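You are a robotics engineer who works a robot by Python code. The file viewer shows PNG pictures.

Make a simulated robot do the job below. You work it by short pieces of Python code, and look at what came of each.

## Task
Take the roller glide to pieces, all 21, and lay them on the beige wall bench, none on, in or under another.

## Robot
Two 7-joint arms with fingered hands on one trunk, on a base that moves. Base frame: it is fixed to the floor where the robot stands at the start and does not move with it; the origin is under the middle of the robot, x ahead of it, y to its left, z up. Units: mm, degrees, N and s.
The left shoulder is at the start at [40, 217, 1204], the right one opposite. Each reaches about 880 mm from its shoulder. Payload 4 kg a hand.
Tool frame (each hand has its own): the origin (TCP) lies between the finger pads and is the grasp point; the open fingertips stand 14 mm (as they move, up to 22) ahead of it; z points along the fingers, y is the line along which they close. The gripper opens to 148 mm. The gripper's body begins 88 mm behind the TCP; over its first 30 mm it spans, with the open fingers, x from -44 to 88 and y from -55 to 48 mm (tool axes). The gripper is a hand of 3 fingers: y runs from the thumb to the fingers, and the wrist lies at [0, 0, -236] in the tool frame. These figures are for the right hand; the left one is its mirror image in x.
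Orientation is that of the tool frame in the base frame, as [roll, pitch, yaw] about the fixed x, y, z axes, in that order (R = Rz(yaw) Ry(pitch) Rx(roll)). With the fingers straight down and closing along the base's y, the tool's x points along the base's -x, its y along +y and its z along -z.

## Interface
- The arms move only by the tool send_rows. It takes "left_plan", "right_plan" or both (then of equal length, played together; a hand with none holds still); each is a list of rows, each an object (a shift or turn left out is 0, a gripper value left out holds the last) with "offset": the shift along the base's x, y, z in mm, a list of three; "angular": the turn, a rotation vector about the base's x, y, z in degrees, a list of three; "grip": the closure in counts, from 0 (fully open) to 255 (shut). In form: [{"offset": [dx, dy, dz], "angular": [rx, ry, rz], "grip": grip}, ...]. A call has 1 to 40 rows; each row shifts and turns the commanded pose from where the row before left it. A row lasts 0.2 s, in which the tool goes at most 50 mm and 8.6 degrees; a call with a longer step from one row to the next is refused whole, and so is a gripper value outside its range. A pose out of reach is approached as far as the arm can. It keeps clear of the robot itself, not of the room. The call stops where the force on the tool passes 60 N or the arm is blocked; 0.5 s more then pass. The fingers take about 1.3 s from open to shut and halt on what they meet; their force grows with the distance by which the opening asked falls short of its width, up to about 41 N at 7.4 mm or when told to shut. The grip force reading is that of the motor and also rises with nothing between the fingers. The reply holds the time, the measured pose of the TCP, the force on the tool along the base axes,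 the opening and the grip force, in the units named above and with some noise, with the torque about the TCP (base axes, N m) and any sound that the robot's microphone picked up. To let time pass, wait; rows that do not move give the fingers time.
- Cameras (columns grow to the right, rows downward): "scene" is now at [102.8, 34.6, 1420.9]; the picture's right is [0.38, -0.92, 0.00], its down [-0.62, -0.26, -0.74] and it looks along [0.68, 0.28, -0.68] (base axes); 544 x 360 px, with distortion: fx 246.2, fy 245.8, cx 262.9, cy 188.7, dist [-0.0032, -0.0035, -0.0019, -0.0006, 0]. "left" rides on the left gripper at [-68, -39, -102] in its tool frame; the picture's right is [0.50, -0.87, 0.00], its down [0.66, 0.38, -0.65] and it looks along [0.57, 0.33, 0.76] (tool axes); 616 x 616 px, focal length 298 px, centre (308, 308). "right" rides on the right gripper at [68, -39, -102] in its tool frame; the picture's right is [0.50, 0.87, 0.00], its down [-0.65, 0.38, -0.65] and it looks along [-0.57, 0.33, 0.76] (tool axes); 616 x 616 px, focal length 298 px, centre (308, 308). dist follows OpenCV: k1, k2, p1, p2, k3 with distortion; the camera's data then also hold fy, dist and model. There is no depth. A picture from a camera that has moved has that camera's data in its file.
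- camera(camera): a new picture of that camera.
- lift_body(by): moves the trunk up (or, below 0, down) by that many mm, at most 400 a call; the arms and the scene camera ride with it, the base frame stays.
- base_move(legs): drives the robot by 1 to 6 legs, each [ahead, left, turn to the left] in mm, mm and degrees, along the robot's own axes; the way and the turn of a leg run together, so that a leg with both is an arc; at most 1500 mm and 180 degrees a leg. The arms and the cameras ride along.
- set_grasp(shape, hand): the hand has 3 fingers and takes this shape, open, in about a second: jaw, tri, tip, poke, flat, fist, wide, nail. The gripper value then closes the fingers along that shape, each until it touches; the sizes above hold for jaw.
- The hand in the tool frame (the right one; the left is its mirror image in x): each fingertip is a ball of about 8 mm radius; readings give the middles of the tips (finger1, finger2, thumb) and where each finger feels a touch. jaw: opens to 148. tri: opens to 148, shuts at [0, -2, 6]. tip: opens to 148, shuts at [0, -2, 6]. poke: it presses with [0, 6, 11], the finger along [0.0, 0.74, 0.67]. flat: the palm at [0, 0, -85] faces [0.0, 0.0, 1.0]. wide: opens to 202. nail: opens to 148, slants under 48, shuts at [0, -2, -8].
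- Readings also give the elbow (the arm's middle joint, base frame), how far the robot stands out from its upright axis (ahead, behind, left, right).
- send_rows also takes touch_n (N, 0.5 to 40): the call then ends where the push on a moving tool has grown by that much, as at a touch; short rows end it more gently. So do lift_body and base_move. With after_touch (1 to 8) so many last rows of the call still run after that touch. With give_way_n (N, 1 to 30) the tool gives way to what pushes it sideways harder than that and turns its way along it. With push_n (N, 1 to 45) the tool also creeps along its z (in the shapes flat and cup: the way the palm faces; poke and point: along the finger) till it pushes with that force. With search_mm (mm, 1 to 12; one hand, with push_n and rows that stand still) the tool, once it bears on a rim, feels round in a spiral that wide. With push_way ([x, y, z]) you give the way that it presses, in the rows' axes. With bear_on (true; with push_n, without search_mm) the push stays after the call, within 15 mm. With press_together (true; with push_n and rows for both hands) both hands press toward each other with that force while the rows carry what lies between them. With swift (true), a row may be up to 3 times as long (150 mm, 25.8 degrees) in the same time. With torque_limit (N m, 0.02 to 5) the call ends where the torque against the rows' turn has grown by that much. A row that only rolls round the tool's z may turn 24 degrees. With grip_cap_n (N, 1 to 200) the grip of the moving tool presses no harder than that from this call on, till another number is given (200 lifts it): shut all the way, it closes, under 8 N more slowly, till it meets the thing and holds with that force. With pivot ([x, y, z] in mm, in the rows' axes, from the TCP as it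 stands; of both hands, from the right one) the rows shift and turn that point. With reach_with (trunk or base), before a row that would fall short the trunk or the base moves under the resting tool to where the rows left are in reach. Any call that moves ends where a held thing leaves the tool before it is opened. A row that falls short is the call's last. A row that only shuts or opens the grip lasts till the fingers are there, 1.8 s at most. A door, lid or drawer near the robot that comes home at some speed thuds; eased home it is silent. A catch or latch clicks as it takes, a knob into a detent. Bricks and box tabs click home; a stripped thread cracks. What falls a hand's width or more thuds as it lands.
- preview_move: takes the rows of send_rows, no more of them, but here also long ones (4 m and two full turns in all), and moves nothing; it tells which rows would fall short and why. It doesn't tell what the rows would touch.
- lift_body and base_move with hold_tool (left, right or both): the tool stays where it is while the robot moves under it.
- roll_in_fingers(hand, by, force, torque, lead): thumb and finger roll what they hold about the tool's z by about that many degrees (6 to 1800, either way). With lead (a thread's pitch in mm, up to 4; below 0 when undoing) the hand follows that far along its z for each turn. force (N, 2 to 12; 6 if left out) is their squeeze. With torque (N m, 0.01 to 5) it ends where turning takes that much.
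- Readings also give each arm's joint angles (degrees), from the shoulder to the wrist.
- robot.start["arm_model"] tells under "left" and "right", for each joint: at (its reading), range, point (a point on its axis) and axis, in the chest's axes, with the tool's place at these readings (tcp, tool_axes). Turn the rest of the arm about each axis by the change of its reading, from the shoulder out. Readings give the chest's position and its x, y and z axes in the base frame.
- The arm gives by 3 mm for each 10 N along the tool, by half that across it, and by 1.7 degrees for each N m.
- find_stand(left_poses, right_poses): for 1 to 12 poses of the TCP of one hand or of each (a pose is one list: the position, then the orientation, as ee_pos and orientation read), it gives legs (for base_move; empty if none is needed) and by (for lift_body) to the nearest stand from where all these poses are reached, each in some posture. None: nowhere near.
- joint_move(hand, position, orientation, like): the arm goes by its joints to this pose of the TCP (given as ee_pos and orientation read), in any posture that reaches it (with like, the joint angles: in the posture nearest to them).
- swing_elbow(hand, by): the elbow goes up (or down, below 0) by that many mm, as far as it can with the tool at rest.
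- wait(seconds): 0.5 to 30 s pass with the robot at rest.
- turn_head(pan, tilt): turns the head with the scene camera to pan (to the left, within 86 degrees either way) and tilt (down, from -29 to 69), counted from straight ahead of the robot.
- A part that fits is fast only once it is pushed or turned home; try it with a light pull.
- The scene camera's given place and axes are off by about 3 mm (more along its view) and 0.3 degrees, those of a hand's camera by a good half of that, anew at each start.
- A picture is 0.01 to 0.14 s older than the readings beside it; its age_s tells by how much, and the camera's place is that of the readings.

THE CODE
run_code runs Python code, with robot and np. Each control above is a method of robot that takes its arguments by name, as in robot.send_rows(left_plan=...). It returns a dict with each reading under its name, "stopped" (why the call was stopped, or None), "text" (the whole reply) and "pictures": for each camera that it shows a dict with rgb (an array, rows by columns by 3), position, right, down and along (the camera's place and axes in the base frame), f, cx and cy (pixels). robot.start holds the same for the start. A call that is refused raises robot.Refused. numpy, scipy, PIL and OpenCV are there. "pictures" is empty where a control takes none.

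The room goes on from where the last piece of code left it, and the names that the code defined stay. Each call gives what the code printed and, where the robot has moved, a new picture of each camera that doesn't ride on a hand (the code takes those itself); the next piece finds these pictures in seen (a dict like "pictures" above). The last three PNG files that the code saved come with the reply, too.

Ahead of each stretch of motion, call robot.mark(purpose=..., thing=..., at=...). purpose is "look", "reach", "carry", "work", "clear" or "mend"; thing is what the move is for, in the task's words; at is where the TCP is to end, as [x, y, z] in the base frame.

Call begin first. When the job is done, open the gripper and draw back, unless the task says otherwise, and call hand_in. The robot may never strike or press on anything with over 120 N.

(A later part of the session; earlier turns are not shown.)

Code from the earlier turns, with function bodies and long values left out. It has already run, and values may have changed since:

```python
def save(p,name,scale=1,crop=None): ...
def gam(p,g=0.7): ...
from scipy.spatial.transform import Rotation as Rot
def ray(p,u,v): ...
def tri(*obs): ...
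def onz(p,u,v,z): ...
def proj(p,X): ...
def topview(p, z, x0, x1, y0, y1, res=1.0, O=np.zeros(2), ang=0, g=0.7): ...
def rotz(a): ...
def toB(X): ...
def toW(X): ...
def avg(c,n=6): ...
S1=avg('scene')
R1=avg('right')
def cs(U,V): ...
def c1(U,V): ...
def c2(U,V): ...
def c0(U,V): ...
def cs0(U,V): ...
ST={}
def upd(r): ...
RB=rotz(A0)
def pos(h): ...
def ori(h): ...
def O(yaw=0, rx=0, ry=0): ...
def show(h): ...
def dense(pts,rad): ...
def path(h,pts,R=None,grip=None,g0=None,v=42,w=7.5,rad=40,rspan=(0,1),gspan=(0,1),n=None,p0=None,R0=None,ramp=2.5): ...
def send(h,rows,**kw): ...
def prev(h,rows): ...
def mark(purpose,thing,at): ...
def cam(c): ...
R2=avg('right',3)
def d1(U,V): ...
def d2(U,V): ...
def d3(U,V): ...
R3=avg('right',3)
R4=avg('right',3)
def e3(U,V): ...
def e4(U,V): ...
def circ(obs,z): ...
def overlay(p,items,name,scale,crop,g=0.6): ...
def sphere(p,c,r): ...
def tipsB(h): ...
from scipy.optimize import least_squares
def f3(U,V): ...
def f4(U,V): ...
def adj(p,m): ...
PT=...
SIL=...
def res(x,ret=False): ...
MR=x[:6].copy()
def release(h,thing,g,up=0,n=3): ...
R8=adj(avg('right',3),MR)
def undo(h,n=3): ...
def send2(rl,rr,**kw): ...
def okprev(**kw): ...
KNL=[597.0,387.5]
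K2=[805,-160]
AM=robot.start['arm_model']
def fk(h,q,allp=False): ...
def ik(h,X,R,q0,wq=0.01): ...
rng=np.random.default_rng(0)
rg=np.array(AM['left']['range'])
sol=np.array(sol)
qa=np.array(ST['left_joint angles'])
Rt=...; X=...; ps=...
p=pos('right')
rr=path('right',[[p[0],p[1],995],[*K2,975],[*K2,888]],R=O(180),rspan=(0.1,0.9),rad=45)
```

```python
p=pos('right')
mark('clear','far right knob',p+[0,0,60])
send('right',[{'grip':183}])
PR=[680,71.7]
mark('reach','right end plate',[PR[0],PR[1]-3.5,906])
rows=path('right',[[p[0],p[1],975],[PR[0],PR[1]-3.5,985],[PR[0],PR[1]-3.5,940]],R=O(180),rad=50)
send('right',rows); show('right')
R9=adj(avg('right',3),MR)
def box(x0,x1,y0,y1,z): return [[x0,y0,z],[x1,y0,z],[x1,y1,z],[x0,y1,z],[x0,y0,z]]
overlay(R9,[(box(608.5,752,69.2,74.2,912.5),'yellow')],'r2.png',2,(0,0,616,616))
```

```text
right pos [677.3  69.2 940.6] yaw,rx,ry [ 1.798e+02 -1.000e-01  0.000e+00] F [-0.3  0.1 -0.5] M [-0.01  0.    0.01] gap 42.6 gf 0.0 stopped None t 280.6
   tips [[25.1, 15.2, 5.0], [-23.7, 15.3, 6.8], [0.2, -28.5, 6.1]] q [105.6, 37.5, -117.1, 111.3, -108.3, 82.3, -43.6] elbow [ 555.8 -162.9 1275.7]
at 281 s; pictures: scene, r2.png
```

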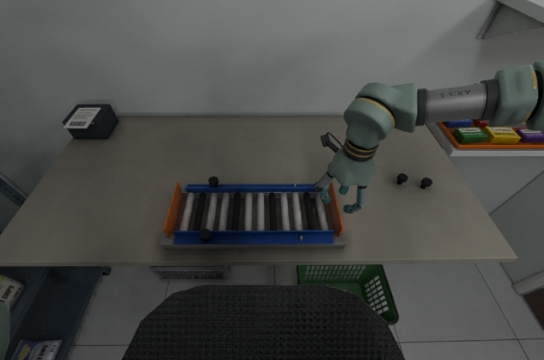

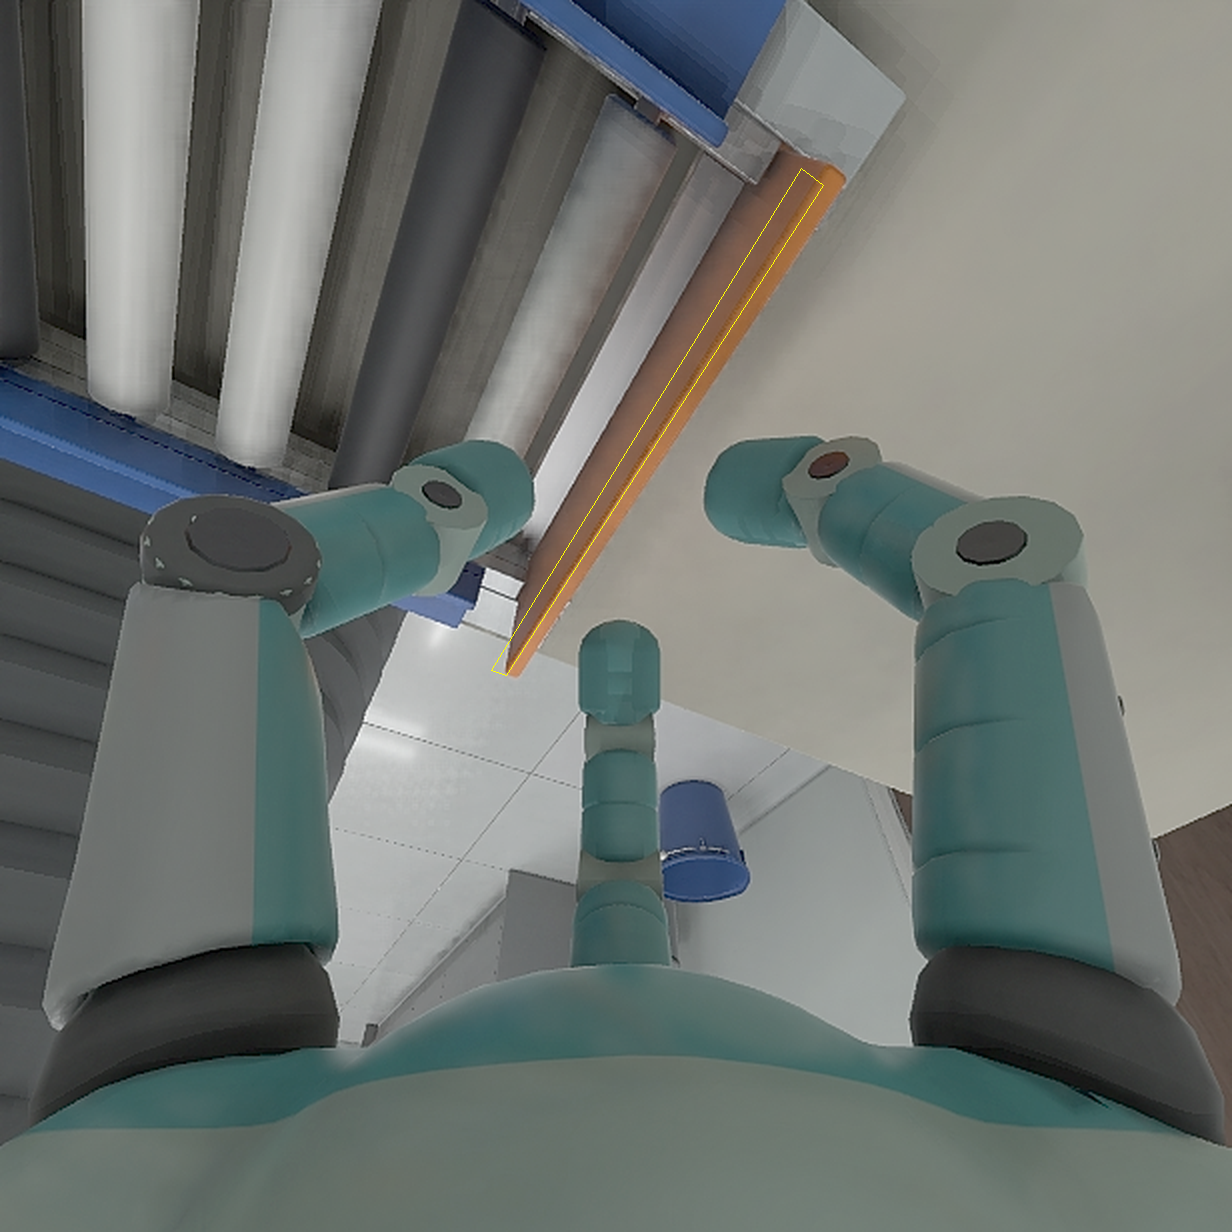

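```python
def unadj(p,m):
    q=dict(p);M2=np.stack([p['right'],p['down'],p['along']],1);M=M2@Rot.from_rotvec(m[3:6],degrees=True).as_matrix().T
    q['position']=np.array(p['position'])-M@m[:3];q['right'],q['down'],q['along']=M.T;return q
R9r=unadj(R9,MR);R8r=unadj(R8,MR)
def g9(U,V): return (R9r,U/2,V/2)
PT['plout'].append(g9(519,678));PT['plin'].append(g9(507,675));PT['A'].append(g9(457,629))
PT['kFR'].append((R8r,190+587/5,140+574/5))
SIL+= [(3,g9(83,10)),(3,g9(88,380)),(3,g9(198,10)),(3,g9(170,380)),(2,g9(271,10)),(2,g9(218,430)),(2,g9(377,10)),(2,g9(288,440)),(0,g9(608,100)),(0,g9(475,430))]
def g8(U,V): return (R8r,190+U/5,140+V/5)
SIL+= [(3,g8(490,755)),(3,g8(940,1145)),(3,g8(630,695)),(3,g8(985,1030)),(2,g8(715,645)),(2,g8(1100,1055)),(2,g8(925,660)),(2,g8(1160,942))]
def BA(views,kinds,verbose=True):
    names=list(PT);X0=np.array([tri(*PT[n])[0] for n in names]);nv=len(views)
    def res(x):
        m=x[:18].reshape(3,6);pv=x[18:18+6*nv].reshape(nv,6);rl=x[18+6*nv:23+6*nv];X=x[23+6*nv:].reshape(-1,3)
        V={id(p):adj(p,m[kinds[i]]+pv[i]) for i,p in enumerate(views)}
        r=list((m[:2]/[1.7,1.7,2.5,.17,.17,.17]).ravel())+list(m[2]/[3,3,4,.3,.3,.3])+list((pv/[.6,.6,.6,.1,.1,.1]).ravel())
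        for n,Xi in zip(names,X):
            for p,u,v in PT[n]: r+=list((proj(V[id(p)],Xi)[0]-[u,v])/0.5)
        y0,pitch,z,rad,ang=rl
        ax=toW([np.cos(np.radians(ang)),np.sin(np.radians(ang)),0])
        for i,(p,u,v) in SIL:
            o,d=ray(V[id(p)],u,v);c=toW([678,y0+pitch*i,z]);n=np.cross(d,ax);n/=np.linalg.norm(n)
            r.append((abs((c-o)@n)-rad)/(np.linalg.norm(np.cross(c-o,ax))/298*0.5))
        return np.array(r)
    s=least_squares(res,np.r_[np.zeros(18+6*nv),101,32,872,9,0,X0.ravel()],loss='soft_l1');x=s.x
    sd=np.sqrt(np.diag(np.linalg.inv(s.jac.T@s.jac)))
    print('cost',s.cost,len(s.fun));print('mounts',x[:18].reshape(3,6).round(2),sd[:18].reshape(3,6).round(2));print(x[18:18+6*nv].reshape(nv,6).round(2));print('rollers',x[18+6*nv:23+6*nv].round(2),sd[18+6*nv:23+6*nv].round(2))
    for n,Xi in zip(names,x[23+6*nv:].reshape(-1,3)): print(n,toB(Xi))
    return x
np.set_printoptions(suppress=True,linewidth=160)
x=BA([R1,R2,R3,R4,R8r,R9r,S1],[0,0,0,0,0,0,2])
```

```text
cost 46.68130519252367 226
mounts [[-1.38  0.99  4.05 -0.14  0.02  0.15]
 [ 0.   -0.   -0.    0.    0.   -0.  ]
 [-0.61  0.79 -4.15  0.02 -0.11 -0.2 ]] [[0.67 1.77 2.15 0.13 0.13 0.15]
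 [1.7  1.7  2.5  0.17 0.17 0.17]
 [2.37 2.41 3.09 0.22 0.22 0.23]]
[[ 0.05  0.1   0.18 -0.03  0.05  0.03]
 [-0.82  0.16 -0.94  0.05 -0.04 -0.03]
 [ 0.48 -0.14  0.22 -0.07  0.01  0.05]
 [ 1.46 -0.03 -0.06  0.02  0.    0.02]
 [-0.19 -0.12  0.24 -0.01 -0.04  0.03]
 [-0.67  0.14  0.09 -0.    0.02 -0.05]
 [-0.02  0.03 -0.07  0.   -0.01 -0.02]]
rollers [ 99.75  32.18 872.65   8.99   0.59] [0.5  0.1  2.8  0.07 0.2 ]
A [590.6  86.4 883.6]
B [590.8  55.  878.5]
C [590.8  54.5 852.8]
slot [609.2  72.7 879.1]
lipin [617.1  86.4 896.7]
lipout [614.8  86.  895.6]
lipfoot [612.6  87.  885.7]
plout [610.3  67.  914.6]
plin [610.3  71.4 915.2]
kNR [599.5 163.4 911.8]
kFR [764.5 164.8 912.3]
kFL [763.1 387.4 912.6]
kNL [597.6 387.5 912.5]
plLnear [608.5 482.3 914. ]
plLfar [753.7 484.9 911.5]
at 281 s; pictures: none, as the robot has not moved
```

```python
MR=x[:6].copy();MS=x[12:18].copy()
R9=adj(R9r,MR)
print([toB(onz(R9,u/2,v/2,914)) for u,v in [(519,678),(507,675),(846,178),(826,165)]])
send('right',path('right',[[681,66,907]],R=O(180.3),v=9,ramp=1.5),touch_n=4); show('right')
if ST['stopped'] is None:
    send('right',[{'grip':255}],grip_cap_n=15); show('right')
    save(gam(cam('right'),0.6),'r1.png',2)
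```

```text
[array([610.2,  66.5, 914. ]), array([609.6,  70.3, 914. ]), array([754. ,  67.8, 914. ]), array([753.7,  72.1, 914. ])]
right pos [681.2  65.2 906.8] yaw,rx,ry [-179.8   -0.2   -0. ] F [ 0.1 -0.7 -0.1] M [0.05 0.02 0.02] gap 42.6 gf 0.1 stopped None t 282.5
   tips [[25.1, 15.2, 5.0], [-23.7, 15.3, 6.8], [0.2, -28.5, 6.1]] q [101.5, 37.3, -118.3, 109.7, -110.9, 79.2, -43.1] elbow [ 559.2 -160.9 1252.4]
right pos [681.7  65.1 906.6] yaw,rx,ry [-179.8   -0.2    0.1] F [-1.   0.4 -0.3] M [ 0.01  0.06 -0.01] gap 4.8 gf 15.1 stopped None t 285.3
   tips [[6.9, 4.1, 5.2], [-5.0, 3.0, 4.7], [0.2, -12.4, 6.4]] q [101.5, 37.3, -118.3, 109.5, -110.8, 79.2, -43.4] elbow [ 558.1 -163.7 1254.5]
    ['right_touch: [-, [-1.5, 0.7, 4.7], [-0.3, -7.2, 4.6]]']
at 285 s; pictures: scene, r1.png
```

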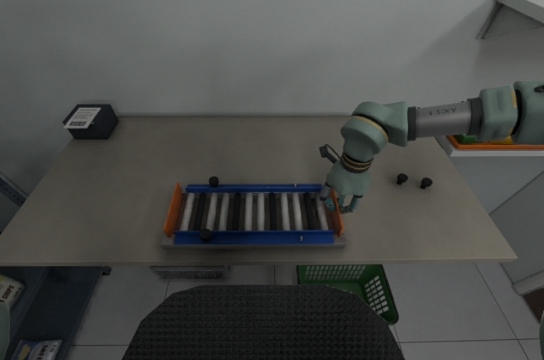

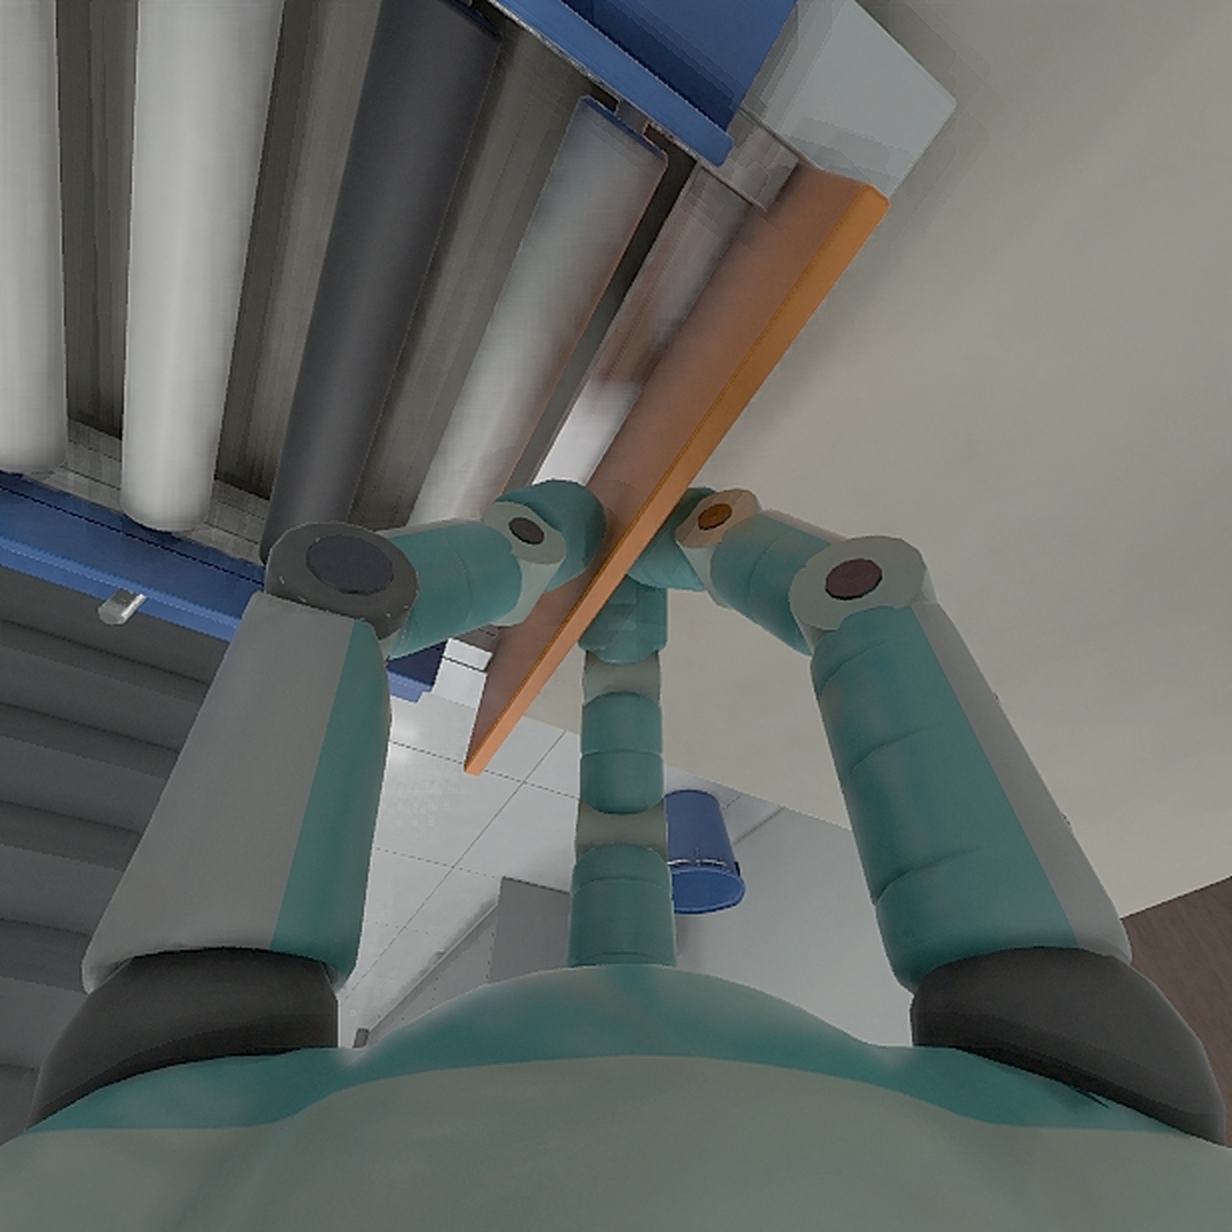

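```python
p=pos('right')
mark('carry','right end plate',[890,-40,878])
send('right',path('right',[p+[0,0,40]],v=6,ramp=1.5),touch_n=8); show('right')
R10=adj(avg('right',3),MR);S4=adj(avg('scene',4),MS)
save(gam(R10,0.6),'r1.png',2)
save(gam(S4,0.6),'s.png',8,(280,130,400,260))
```

```text
right pos [682.3  66.8 948.1] yaw,rx,ry [-179.8   -0.2   -0. ] F [-0.4  0.4 -0.5] M [0.02 0.04 0.  ] gap 4.7 gf 15.3 stopped None t 287.5
   tips [[6.9, 4.1, 5.2], [-5.0, 3.0, 4.7], [0.2, -12.4, 6.4]] q [106.2, 37.9, -116.9, 110.3, -107.5, 83.1, -46.1] elbow [ 553.7 -164.5 1279.7]
    ['right_touch: [-, [-1.2, 0.6, 5.3], [0.1, -6.7, 5.0]]']
at 288 s; pictures: scene, r1.png, s.png
```

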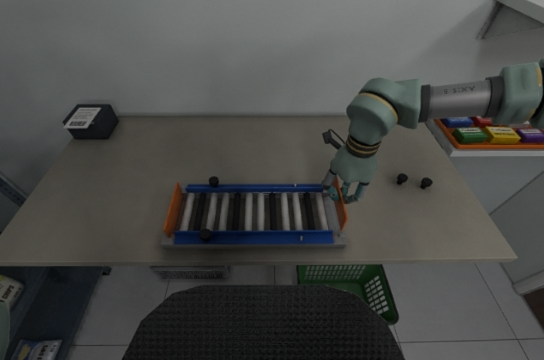

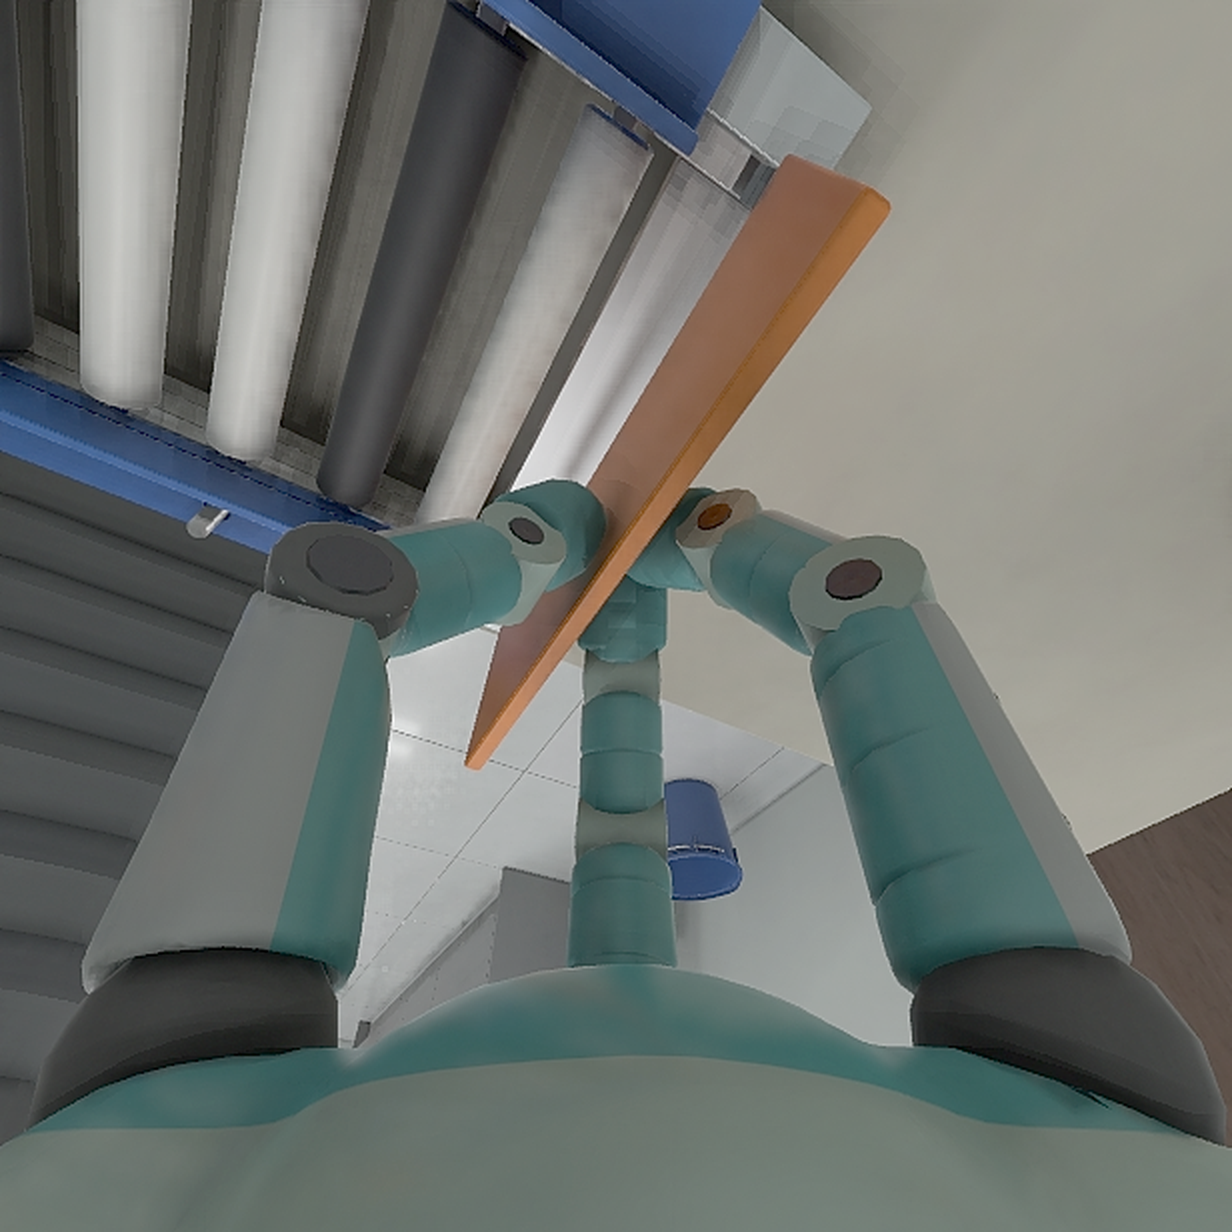

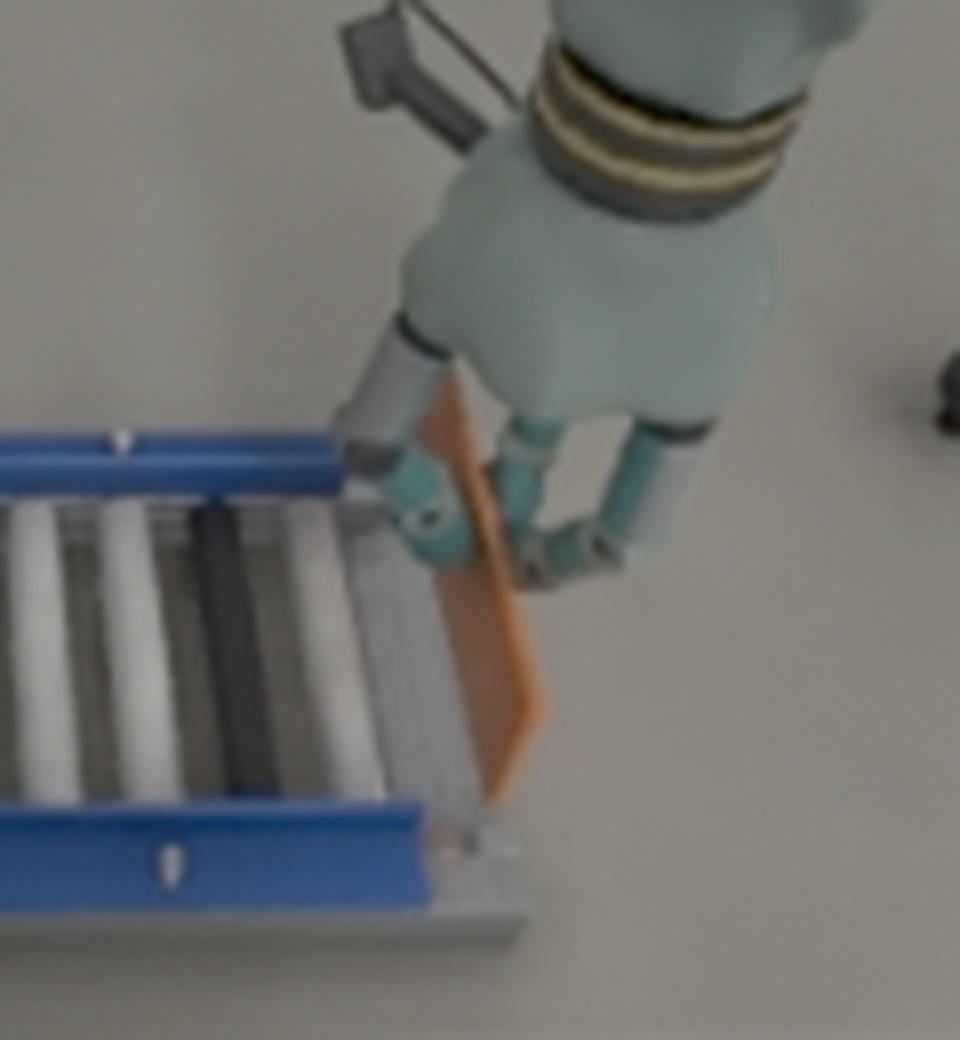

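```python
def onplane(p,u,v,axis,val):
    o,d=ray(p,u,v);o=RB.T@o;d=RB.T@d;return (o+d*(val-o[axis])/d[axis]).round(1)
b=onplane(R10,788/2,156/2,0,755);t=onplane(R10,868/2,185/2,0,755)
bs=onplane(S4,280+492/8,130+806/8,0,611);ts=onplane(S4,280+533/8,130+705/8,0,611)
print(b,t,bs,ts,pos('right'))
p=pos('right');Rp=O(90,ry=-47)
rows=path('right',[[p[0]+10,p[1]-10,985],[880,-40,965],[880,-40,890]],R=Rp,rspan=(0.05,0.9),rad=60)
print(len(rows),okprev(right=rows))
q=np.array(ST['right_joint angles']);q2,e=ik('right',np.array([880,-40,880]),Rp,q);print(q2.round(),e,fk('right',q2,True)[2].round())
```

```text
[755.   70.8 901.9] [755.   70.  948.2] [611.   68.6 903.4] [611.   71.  958.1] [682.27055703  66.79413908 948.1       ]
18 True
[  84.   47. -112.   94. -161.   51.   68.] 3.9085537437736435 [[ 258.  105. 1204.]
 [ 258.   35. 1204.]
 [ 333.  -45. 1197.]
 [ 526. -212. 1166.]
 [ 600. -172. 1126.]
 [ 712.  -42. 1045.]
 [ 751.  -42. 1006.]]
at 288 s; pictures: scene
```

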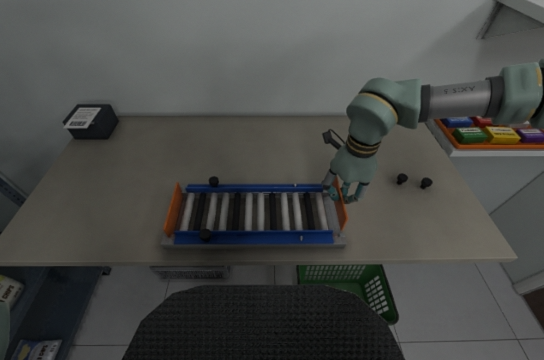

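```python
Rp=O(90,ry=-50)
rows=path('right',[[p[0]+10,p[1]-10,985],[880,-40,965],[880,-40,889]],R=Rp,rspan=(0.05,0.9),rad=60)
if okprev(right=rows):
    send('right',rows); show('right')
    send('right',path('right',[[880,-40,875]],R=Rp,v=2.5,ramp=1),touch_n=1.5); show('right')
    save(gam(cam('right'),0.6),'r1.png',1.6)
    save(gam(avg('scene',3),0.6),'s.png',7,(300,100,450,220))
```

```text
right hand would fall short: row 16, 17 (row 16: joint 5 at its end (1 is at the shoulder); short by 10.0 mm and 2.0 degrees; another posture of the arm reaches the last pose; with reach_with the robot looks for a place from which the rows are in reach)
right fingertips at the last pose, as now bent (base frame): [[860.0, 202.0, 881.0], [857.0, 213.0, 881.0], [869.0, 211.0, 893.0]]
at 288 s; pictures: scene
```

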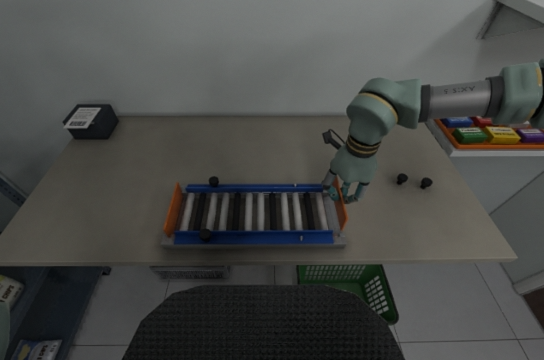

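```python
def Rlean(yaw,th):
    # hand leaned by th toward its own +y (finger side down)
    R=O(yaw);return R@Rot.from_euler('x',th,degrees=True).as_matrix()
print(np.abs(Rlean(90,50)-O(90,ry=-50)).max())
for (X,Y,yaw,th) in [(900,-40,90,47),(920,-40,90,47),(900,-40,100,48),(900,-30,110,50),(900,-30,120,50),(920,-40,100,50)]:
    Rp=Rlean(yaw,th);back=rotz(yaw)@np.array([0,1,0.])
    rows=path('right',[[p[0]+10,p[1]-10,985],[X,Y,965],[X,Y,876]],R=Rp,rspan=(0.05,0.9),rad=60)
    rows+=path('right',[np.array([X,Y,880])+back*40],p0=[X,Y,876],R0=Rp)
    print(X,Y,yaw,th,robot.preview_move(right_plan=rows)['text'][:130].split('\n')[0])
```

```text
1.700960357273691e-16
900 -40 90 47 right hand would fall short: row 19 (row 19: joint 5 at its end (1 is at the shoulder); short by 25.0 mm and 0.0 degrees; another 
920 -40 90 47 right hand would fall short: row 19 (row 19: joint 5 at its end (1 is at the shoulder); short by 4.0 mm and 0.0 degrees; another p
900 -40 100 48 every row is in reach
900 -30 110 50 every row is in reach
900 -30 120 50 every row is in reach
920 -40 100 50 every row is in reach
at 288 s; pictures: scene
```

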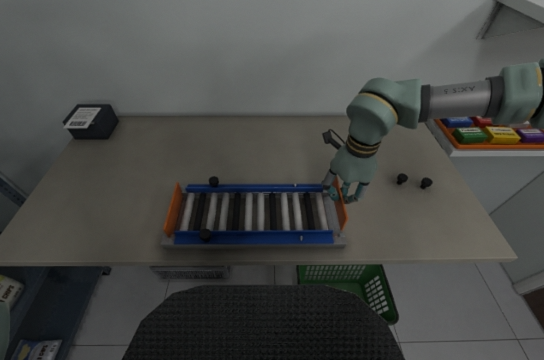

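```python
X,Y=900,-30;Rp=Rlean(110,50)
mark('carry','right end plate',[X,Y,878])
rows=path('right',[[p[0]+10,p[1]-10,985],[X,Y,965],[X,Y,889]],R=Rp,rspan=(0.05,0.9),rad=60)
if okprev(right=rows):
    send('right',rows); show('right')
    send('right',path('right',[[X,Y,875]],R=Rp,v=2.5,ramp=1),touch_n=1.5); show('right')
    save(gam(cam('right'),0.6),'r1.png',1.6)
    save(gam(avg('scene',3),0.6),'s.png',7,(300,100,450,220))
```

```text
right pos [899.3 -31.8 888.2] yaw,rx,ry [103.4  15.  -48.4] F [ 0.5  0.4 -1.4] M [ 0.01 -0.01 -0.01] gap 4.7 gf 14.9 stopped None t 291.9
   tips [[6.9, 4.1, 5.2], [-5.0, 3.0, 4.7], [0.2, -12.4, 6.4]] q [71.6, 51.1, -90.7, 86.5, -137.7, 32.9, 27.6] elbow [ 496.3 -228.5 1120.8]
    ['right_touch: [-, -, [0.4, -6.4, 5.3]]']
right pos [903.1 -29.6 875.1] yaw,rx,ry [103.1  15.4 -48.3] F [0.6 0.6 0.5] M [ 0.03  0.01 -0.03] gap 4.9 gf 14.8 stopped stopped in row 7 (right hand): the force on the tool changed by as much as was asked; the commanded pose now lies on the row's line, as far along as the tool got t 294.1
   tips [[6.9, 4.1, 5.2], [-5.0, 3.0, 4.7], [0.2, -10.4, 5.1]] q [70.5, 50.2, -91.4, 84.7, -137.9, 30.5, 29.0] elbow [ 497.3 -223.4 1119.9]
    ['right_touch: [-, -, [0.1, -6.6, 6.0]]', "stopped in row 7 (right hand): the force on the tool changed by as much as was asked; the commanded pose now lies on the row's line, as far along as the tool got"]
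at 294 s; pictures: scene, r1.png, s.png
```

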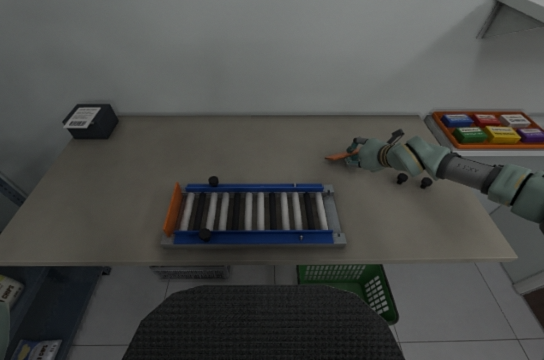

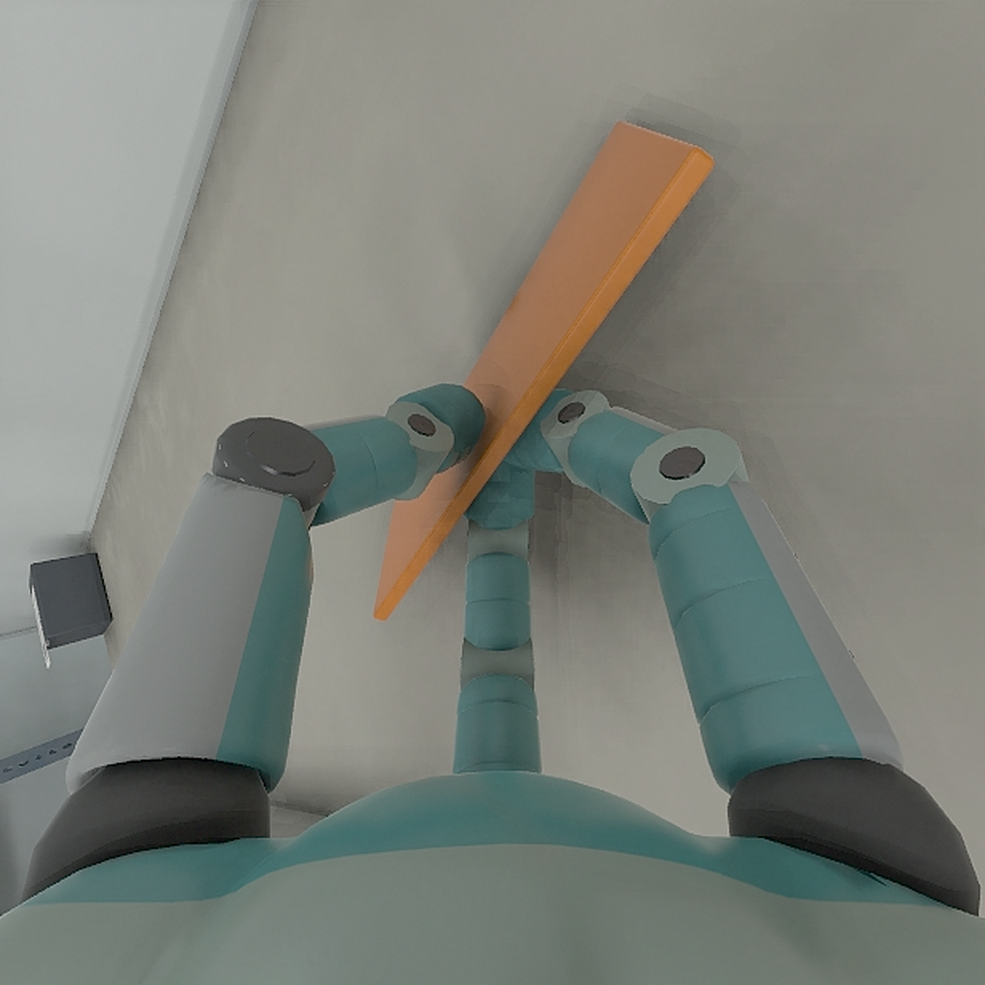

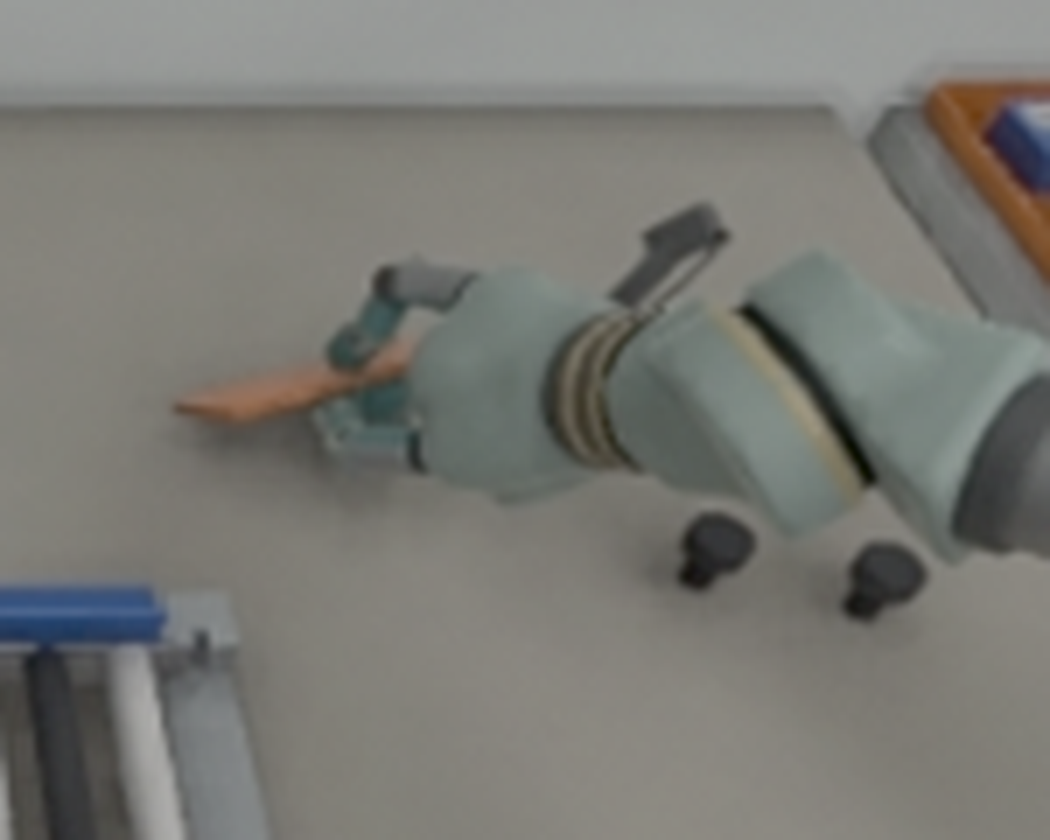

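```python
p=pos('right');back=rotz(110)@np.array([0,1,0.])
mark('clear','right end plate',p+back*45+[0,0,5])
rows=[{'offset':[0,0,0.5],'grip':238},{'offset':[0,0,0.5],'grip':224},{'offset':[0,0,1],'grip':210},{'offset':[0,0,1],'grip':196},{'offset':[0,0,0.5],'grip':183}]
rows+=path('right',[p+back*45+[0,0,4.5]],p0=p+[0,0,3.5],v=8,ramp=1.5)
send('right',rows); show('right')
save(gam(cam('right'),0.6),'r1.png',1.6)
```

```text
right pos [859.1 -44.  880.6] yaw,rx,ry [103.1  15.4 -48.3] F [-0.8 -0.9  0.2] M [0. 0. 0.] gap 42.9 gf 0.0 stopped None t 297.9
   tips [[25.2, 14.7, 6.2], [-25.4, 14.6, 5.9], [-0.6, -29.1, 5.3]] q [67.1, 57.1, -88.3, 95.1, -145.0, 33.6, 33.1] elbow [ 464.2 -251.2 1118.6]
at 298 s; pictures: scene, r1.png
```

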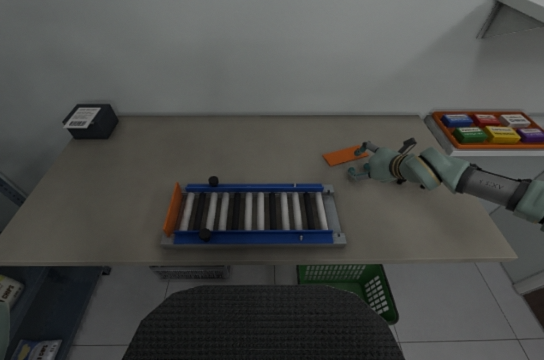

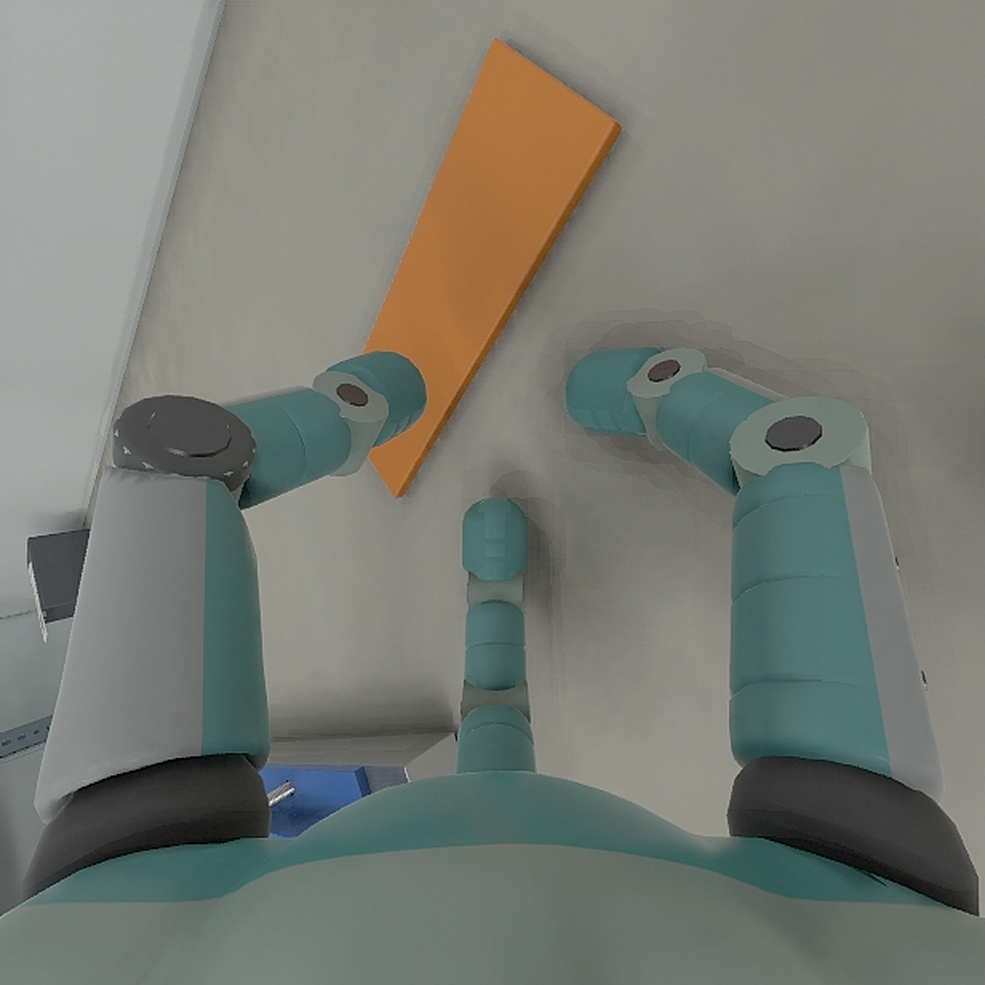

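```python
p=pos('right')
mark('clear','right end plate',[740,10,1000])
rows=path('right',[p+[-15,0,90],[740,10,1000]],R=O(90),rspan=(0.1,1),rad=50,grip=200)
if okprev(right=rows): send('right',rows); show('right')
def eul(R): return [float(a) for a in Rot.from_matrix(RB@R).as_euler('xyz',degrees=True)]
KNL=[597.6,387.5];KFL=[763.0,387.4]
qb,e=ik('left',np.array([*KNL,1000]),O(-20),np.array([97,33,-95,127,-118,103,-50]))
mark('reach','near left knob',[*KNL,911])
try:
    upd(robot.joint_move(hand='left',position=[float(a) for a in toW([*KNL,1000])],orientation=eul(O(-20)),like=[float(a) for a in qb])); show('left')
except robot.Refused as ex: print('refused',ex)
```

```text
right pos [ 740.2    9.6 1000. ] yaw,rx,ry [90.3  0.1 -0.3] F [0.1 0.1 0.9] M [ 0.02 -0.02 -0.01] gap 33.3 gf 0.1 stopped None t 300.3
   tips [[21.5, 12.2, 5.4], [-20.7, 11.6, 6.1], [0.2, -24.0, 6.6]] q [101.9, 42.9, -102.1, 96.2, -113.9, 102.2, 19.8] elbow [ 540.  -190.4 1256.3]
left pos [598.3 388.2 999.9] yaw,rx,ry [-19.9   0.2   0.2] F [-0.1 -0.7  0.1] M [ 0.   -0.03 -0.01] gap 147.7 gf 0.0 stopped None t 306.8
   tips [[-71.5, 40.5, 5.9], [70.6, 40.2, 5.7], [-0.2, -82.8, 6.5]] q [99.3, 36.9, -94.7, 127.6, -116.4, 104.4, -52.3] elbow [ 565.7  666.  1253.7]
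at 307 s; pictures: scene
```

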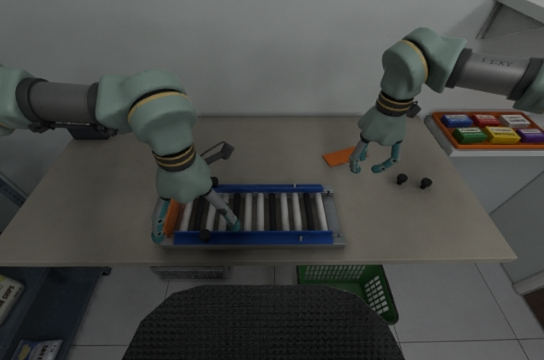

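```python
L1=avg('left',3)
send('left',path('left',[[*KNL,938]],R=O(-20),grip=183,v=18,gspan=(0,0.9))); show('left')
L2=avg('left',3)
def ring(c,z,r=13.9): return [[c[0]+r*np.cos(t),c[1]+r*np.sin(t),z] for t in np.linspace(0,6.3,30)]
overlay(L2,[([[*KNL,910]],'yellow'),(ring(KNL,910),'red')],'l2.png',5,(190,140,430,380))
save(gam(L1,0.6),'l1.png',2)
save(gam(L2,0.6),'l3.png',2)
```

```text
left pos [596.2 386.1 939.2] yaw,rx,ry [-20.2  -0.3  -0.2] F [ 0.4 -0.3 -0.1] M [ 0.01 -0.01 -0.02] gap 63.2 gf 0.0 stopped None t 308.5
   tips [[-29.8, 17.6, 5.6], [29.7, 16.5, 5.8], [-0.8, -44.7, 6.1]] q [92.0, 36.9, -99.1, 128.4, -124.5, 99.2, -48.9] elbow [ 568.1  666.1 1211.5]
at 309 s; pictures: scene, l2.png, l1.png, l3.png
```

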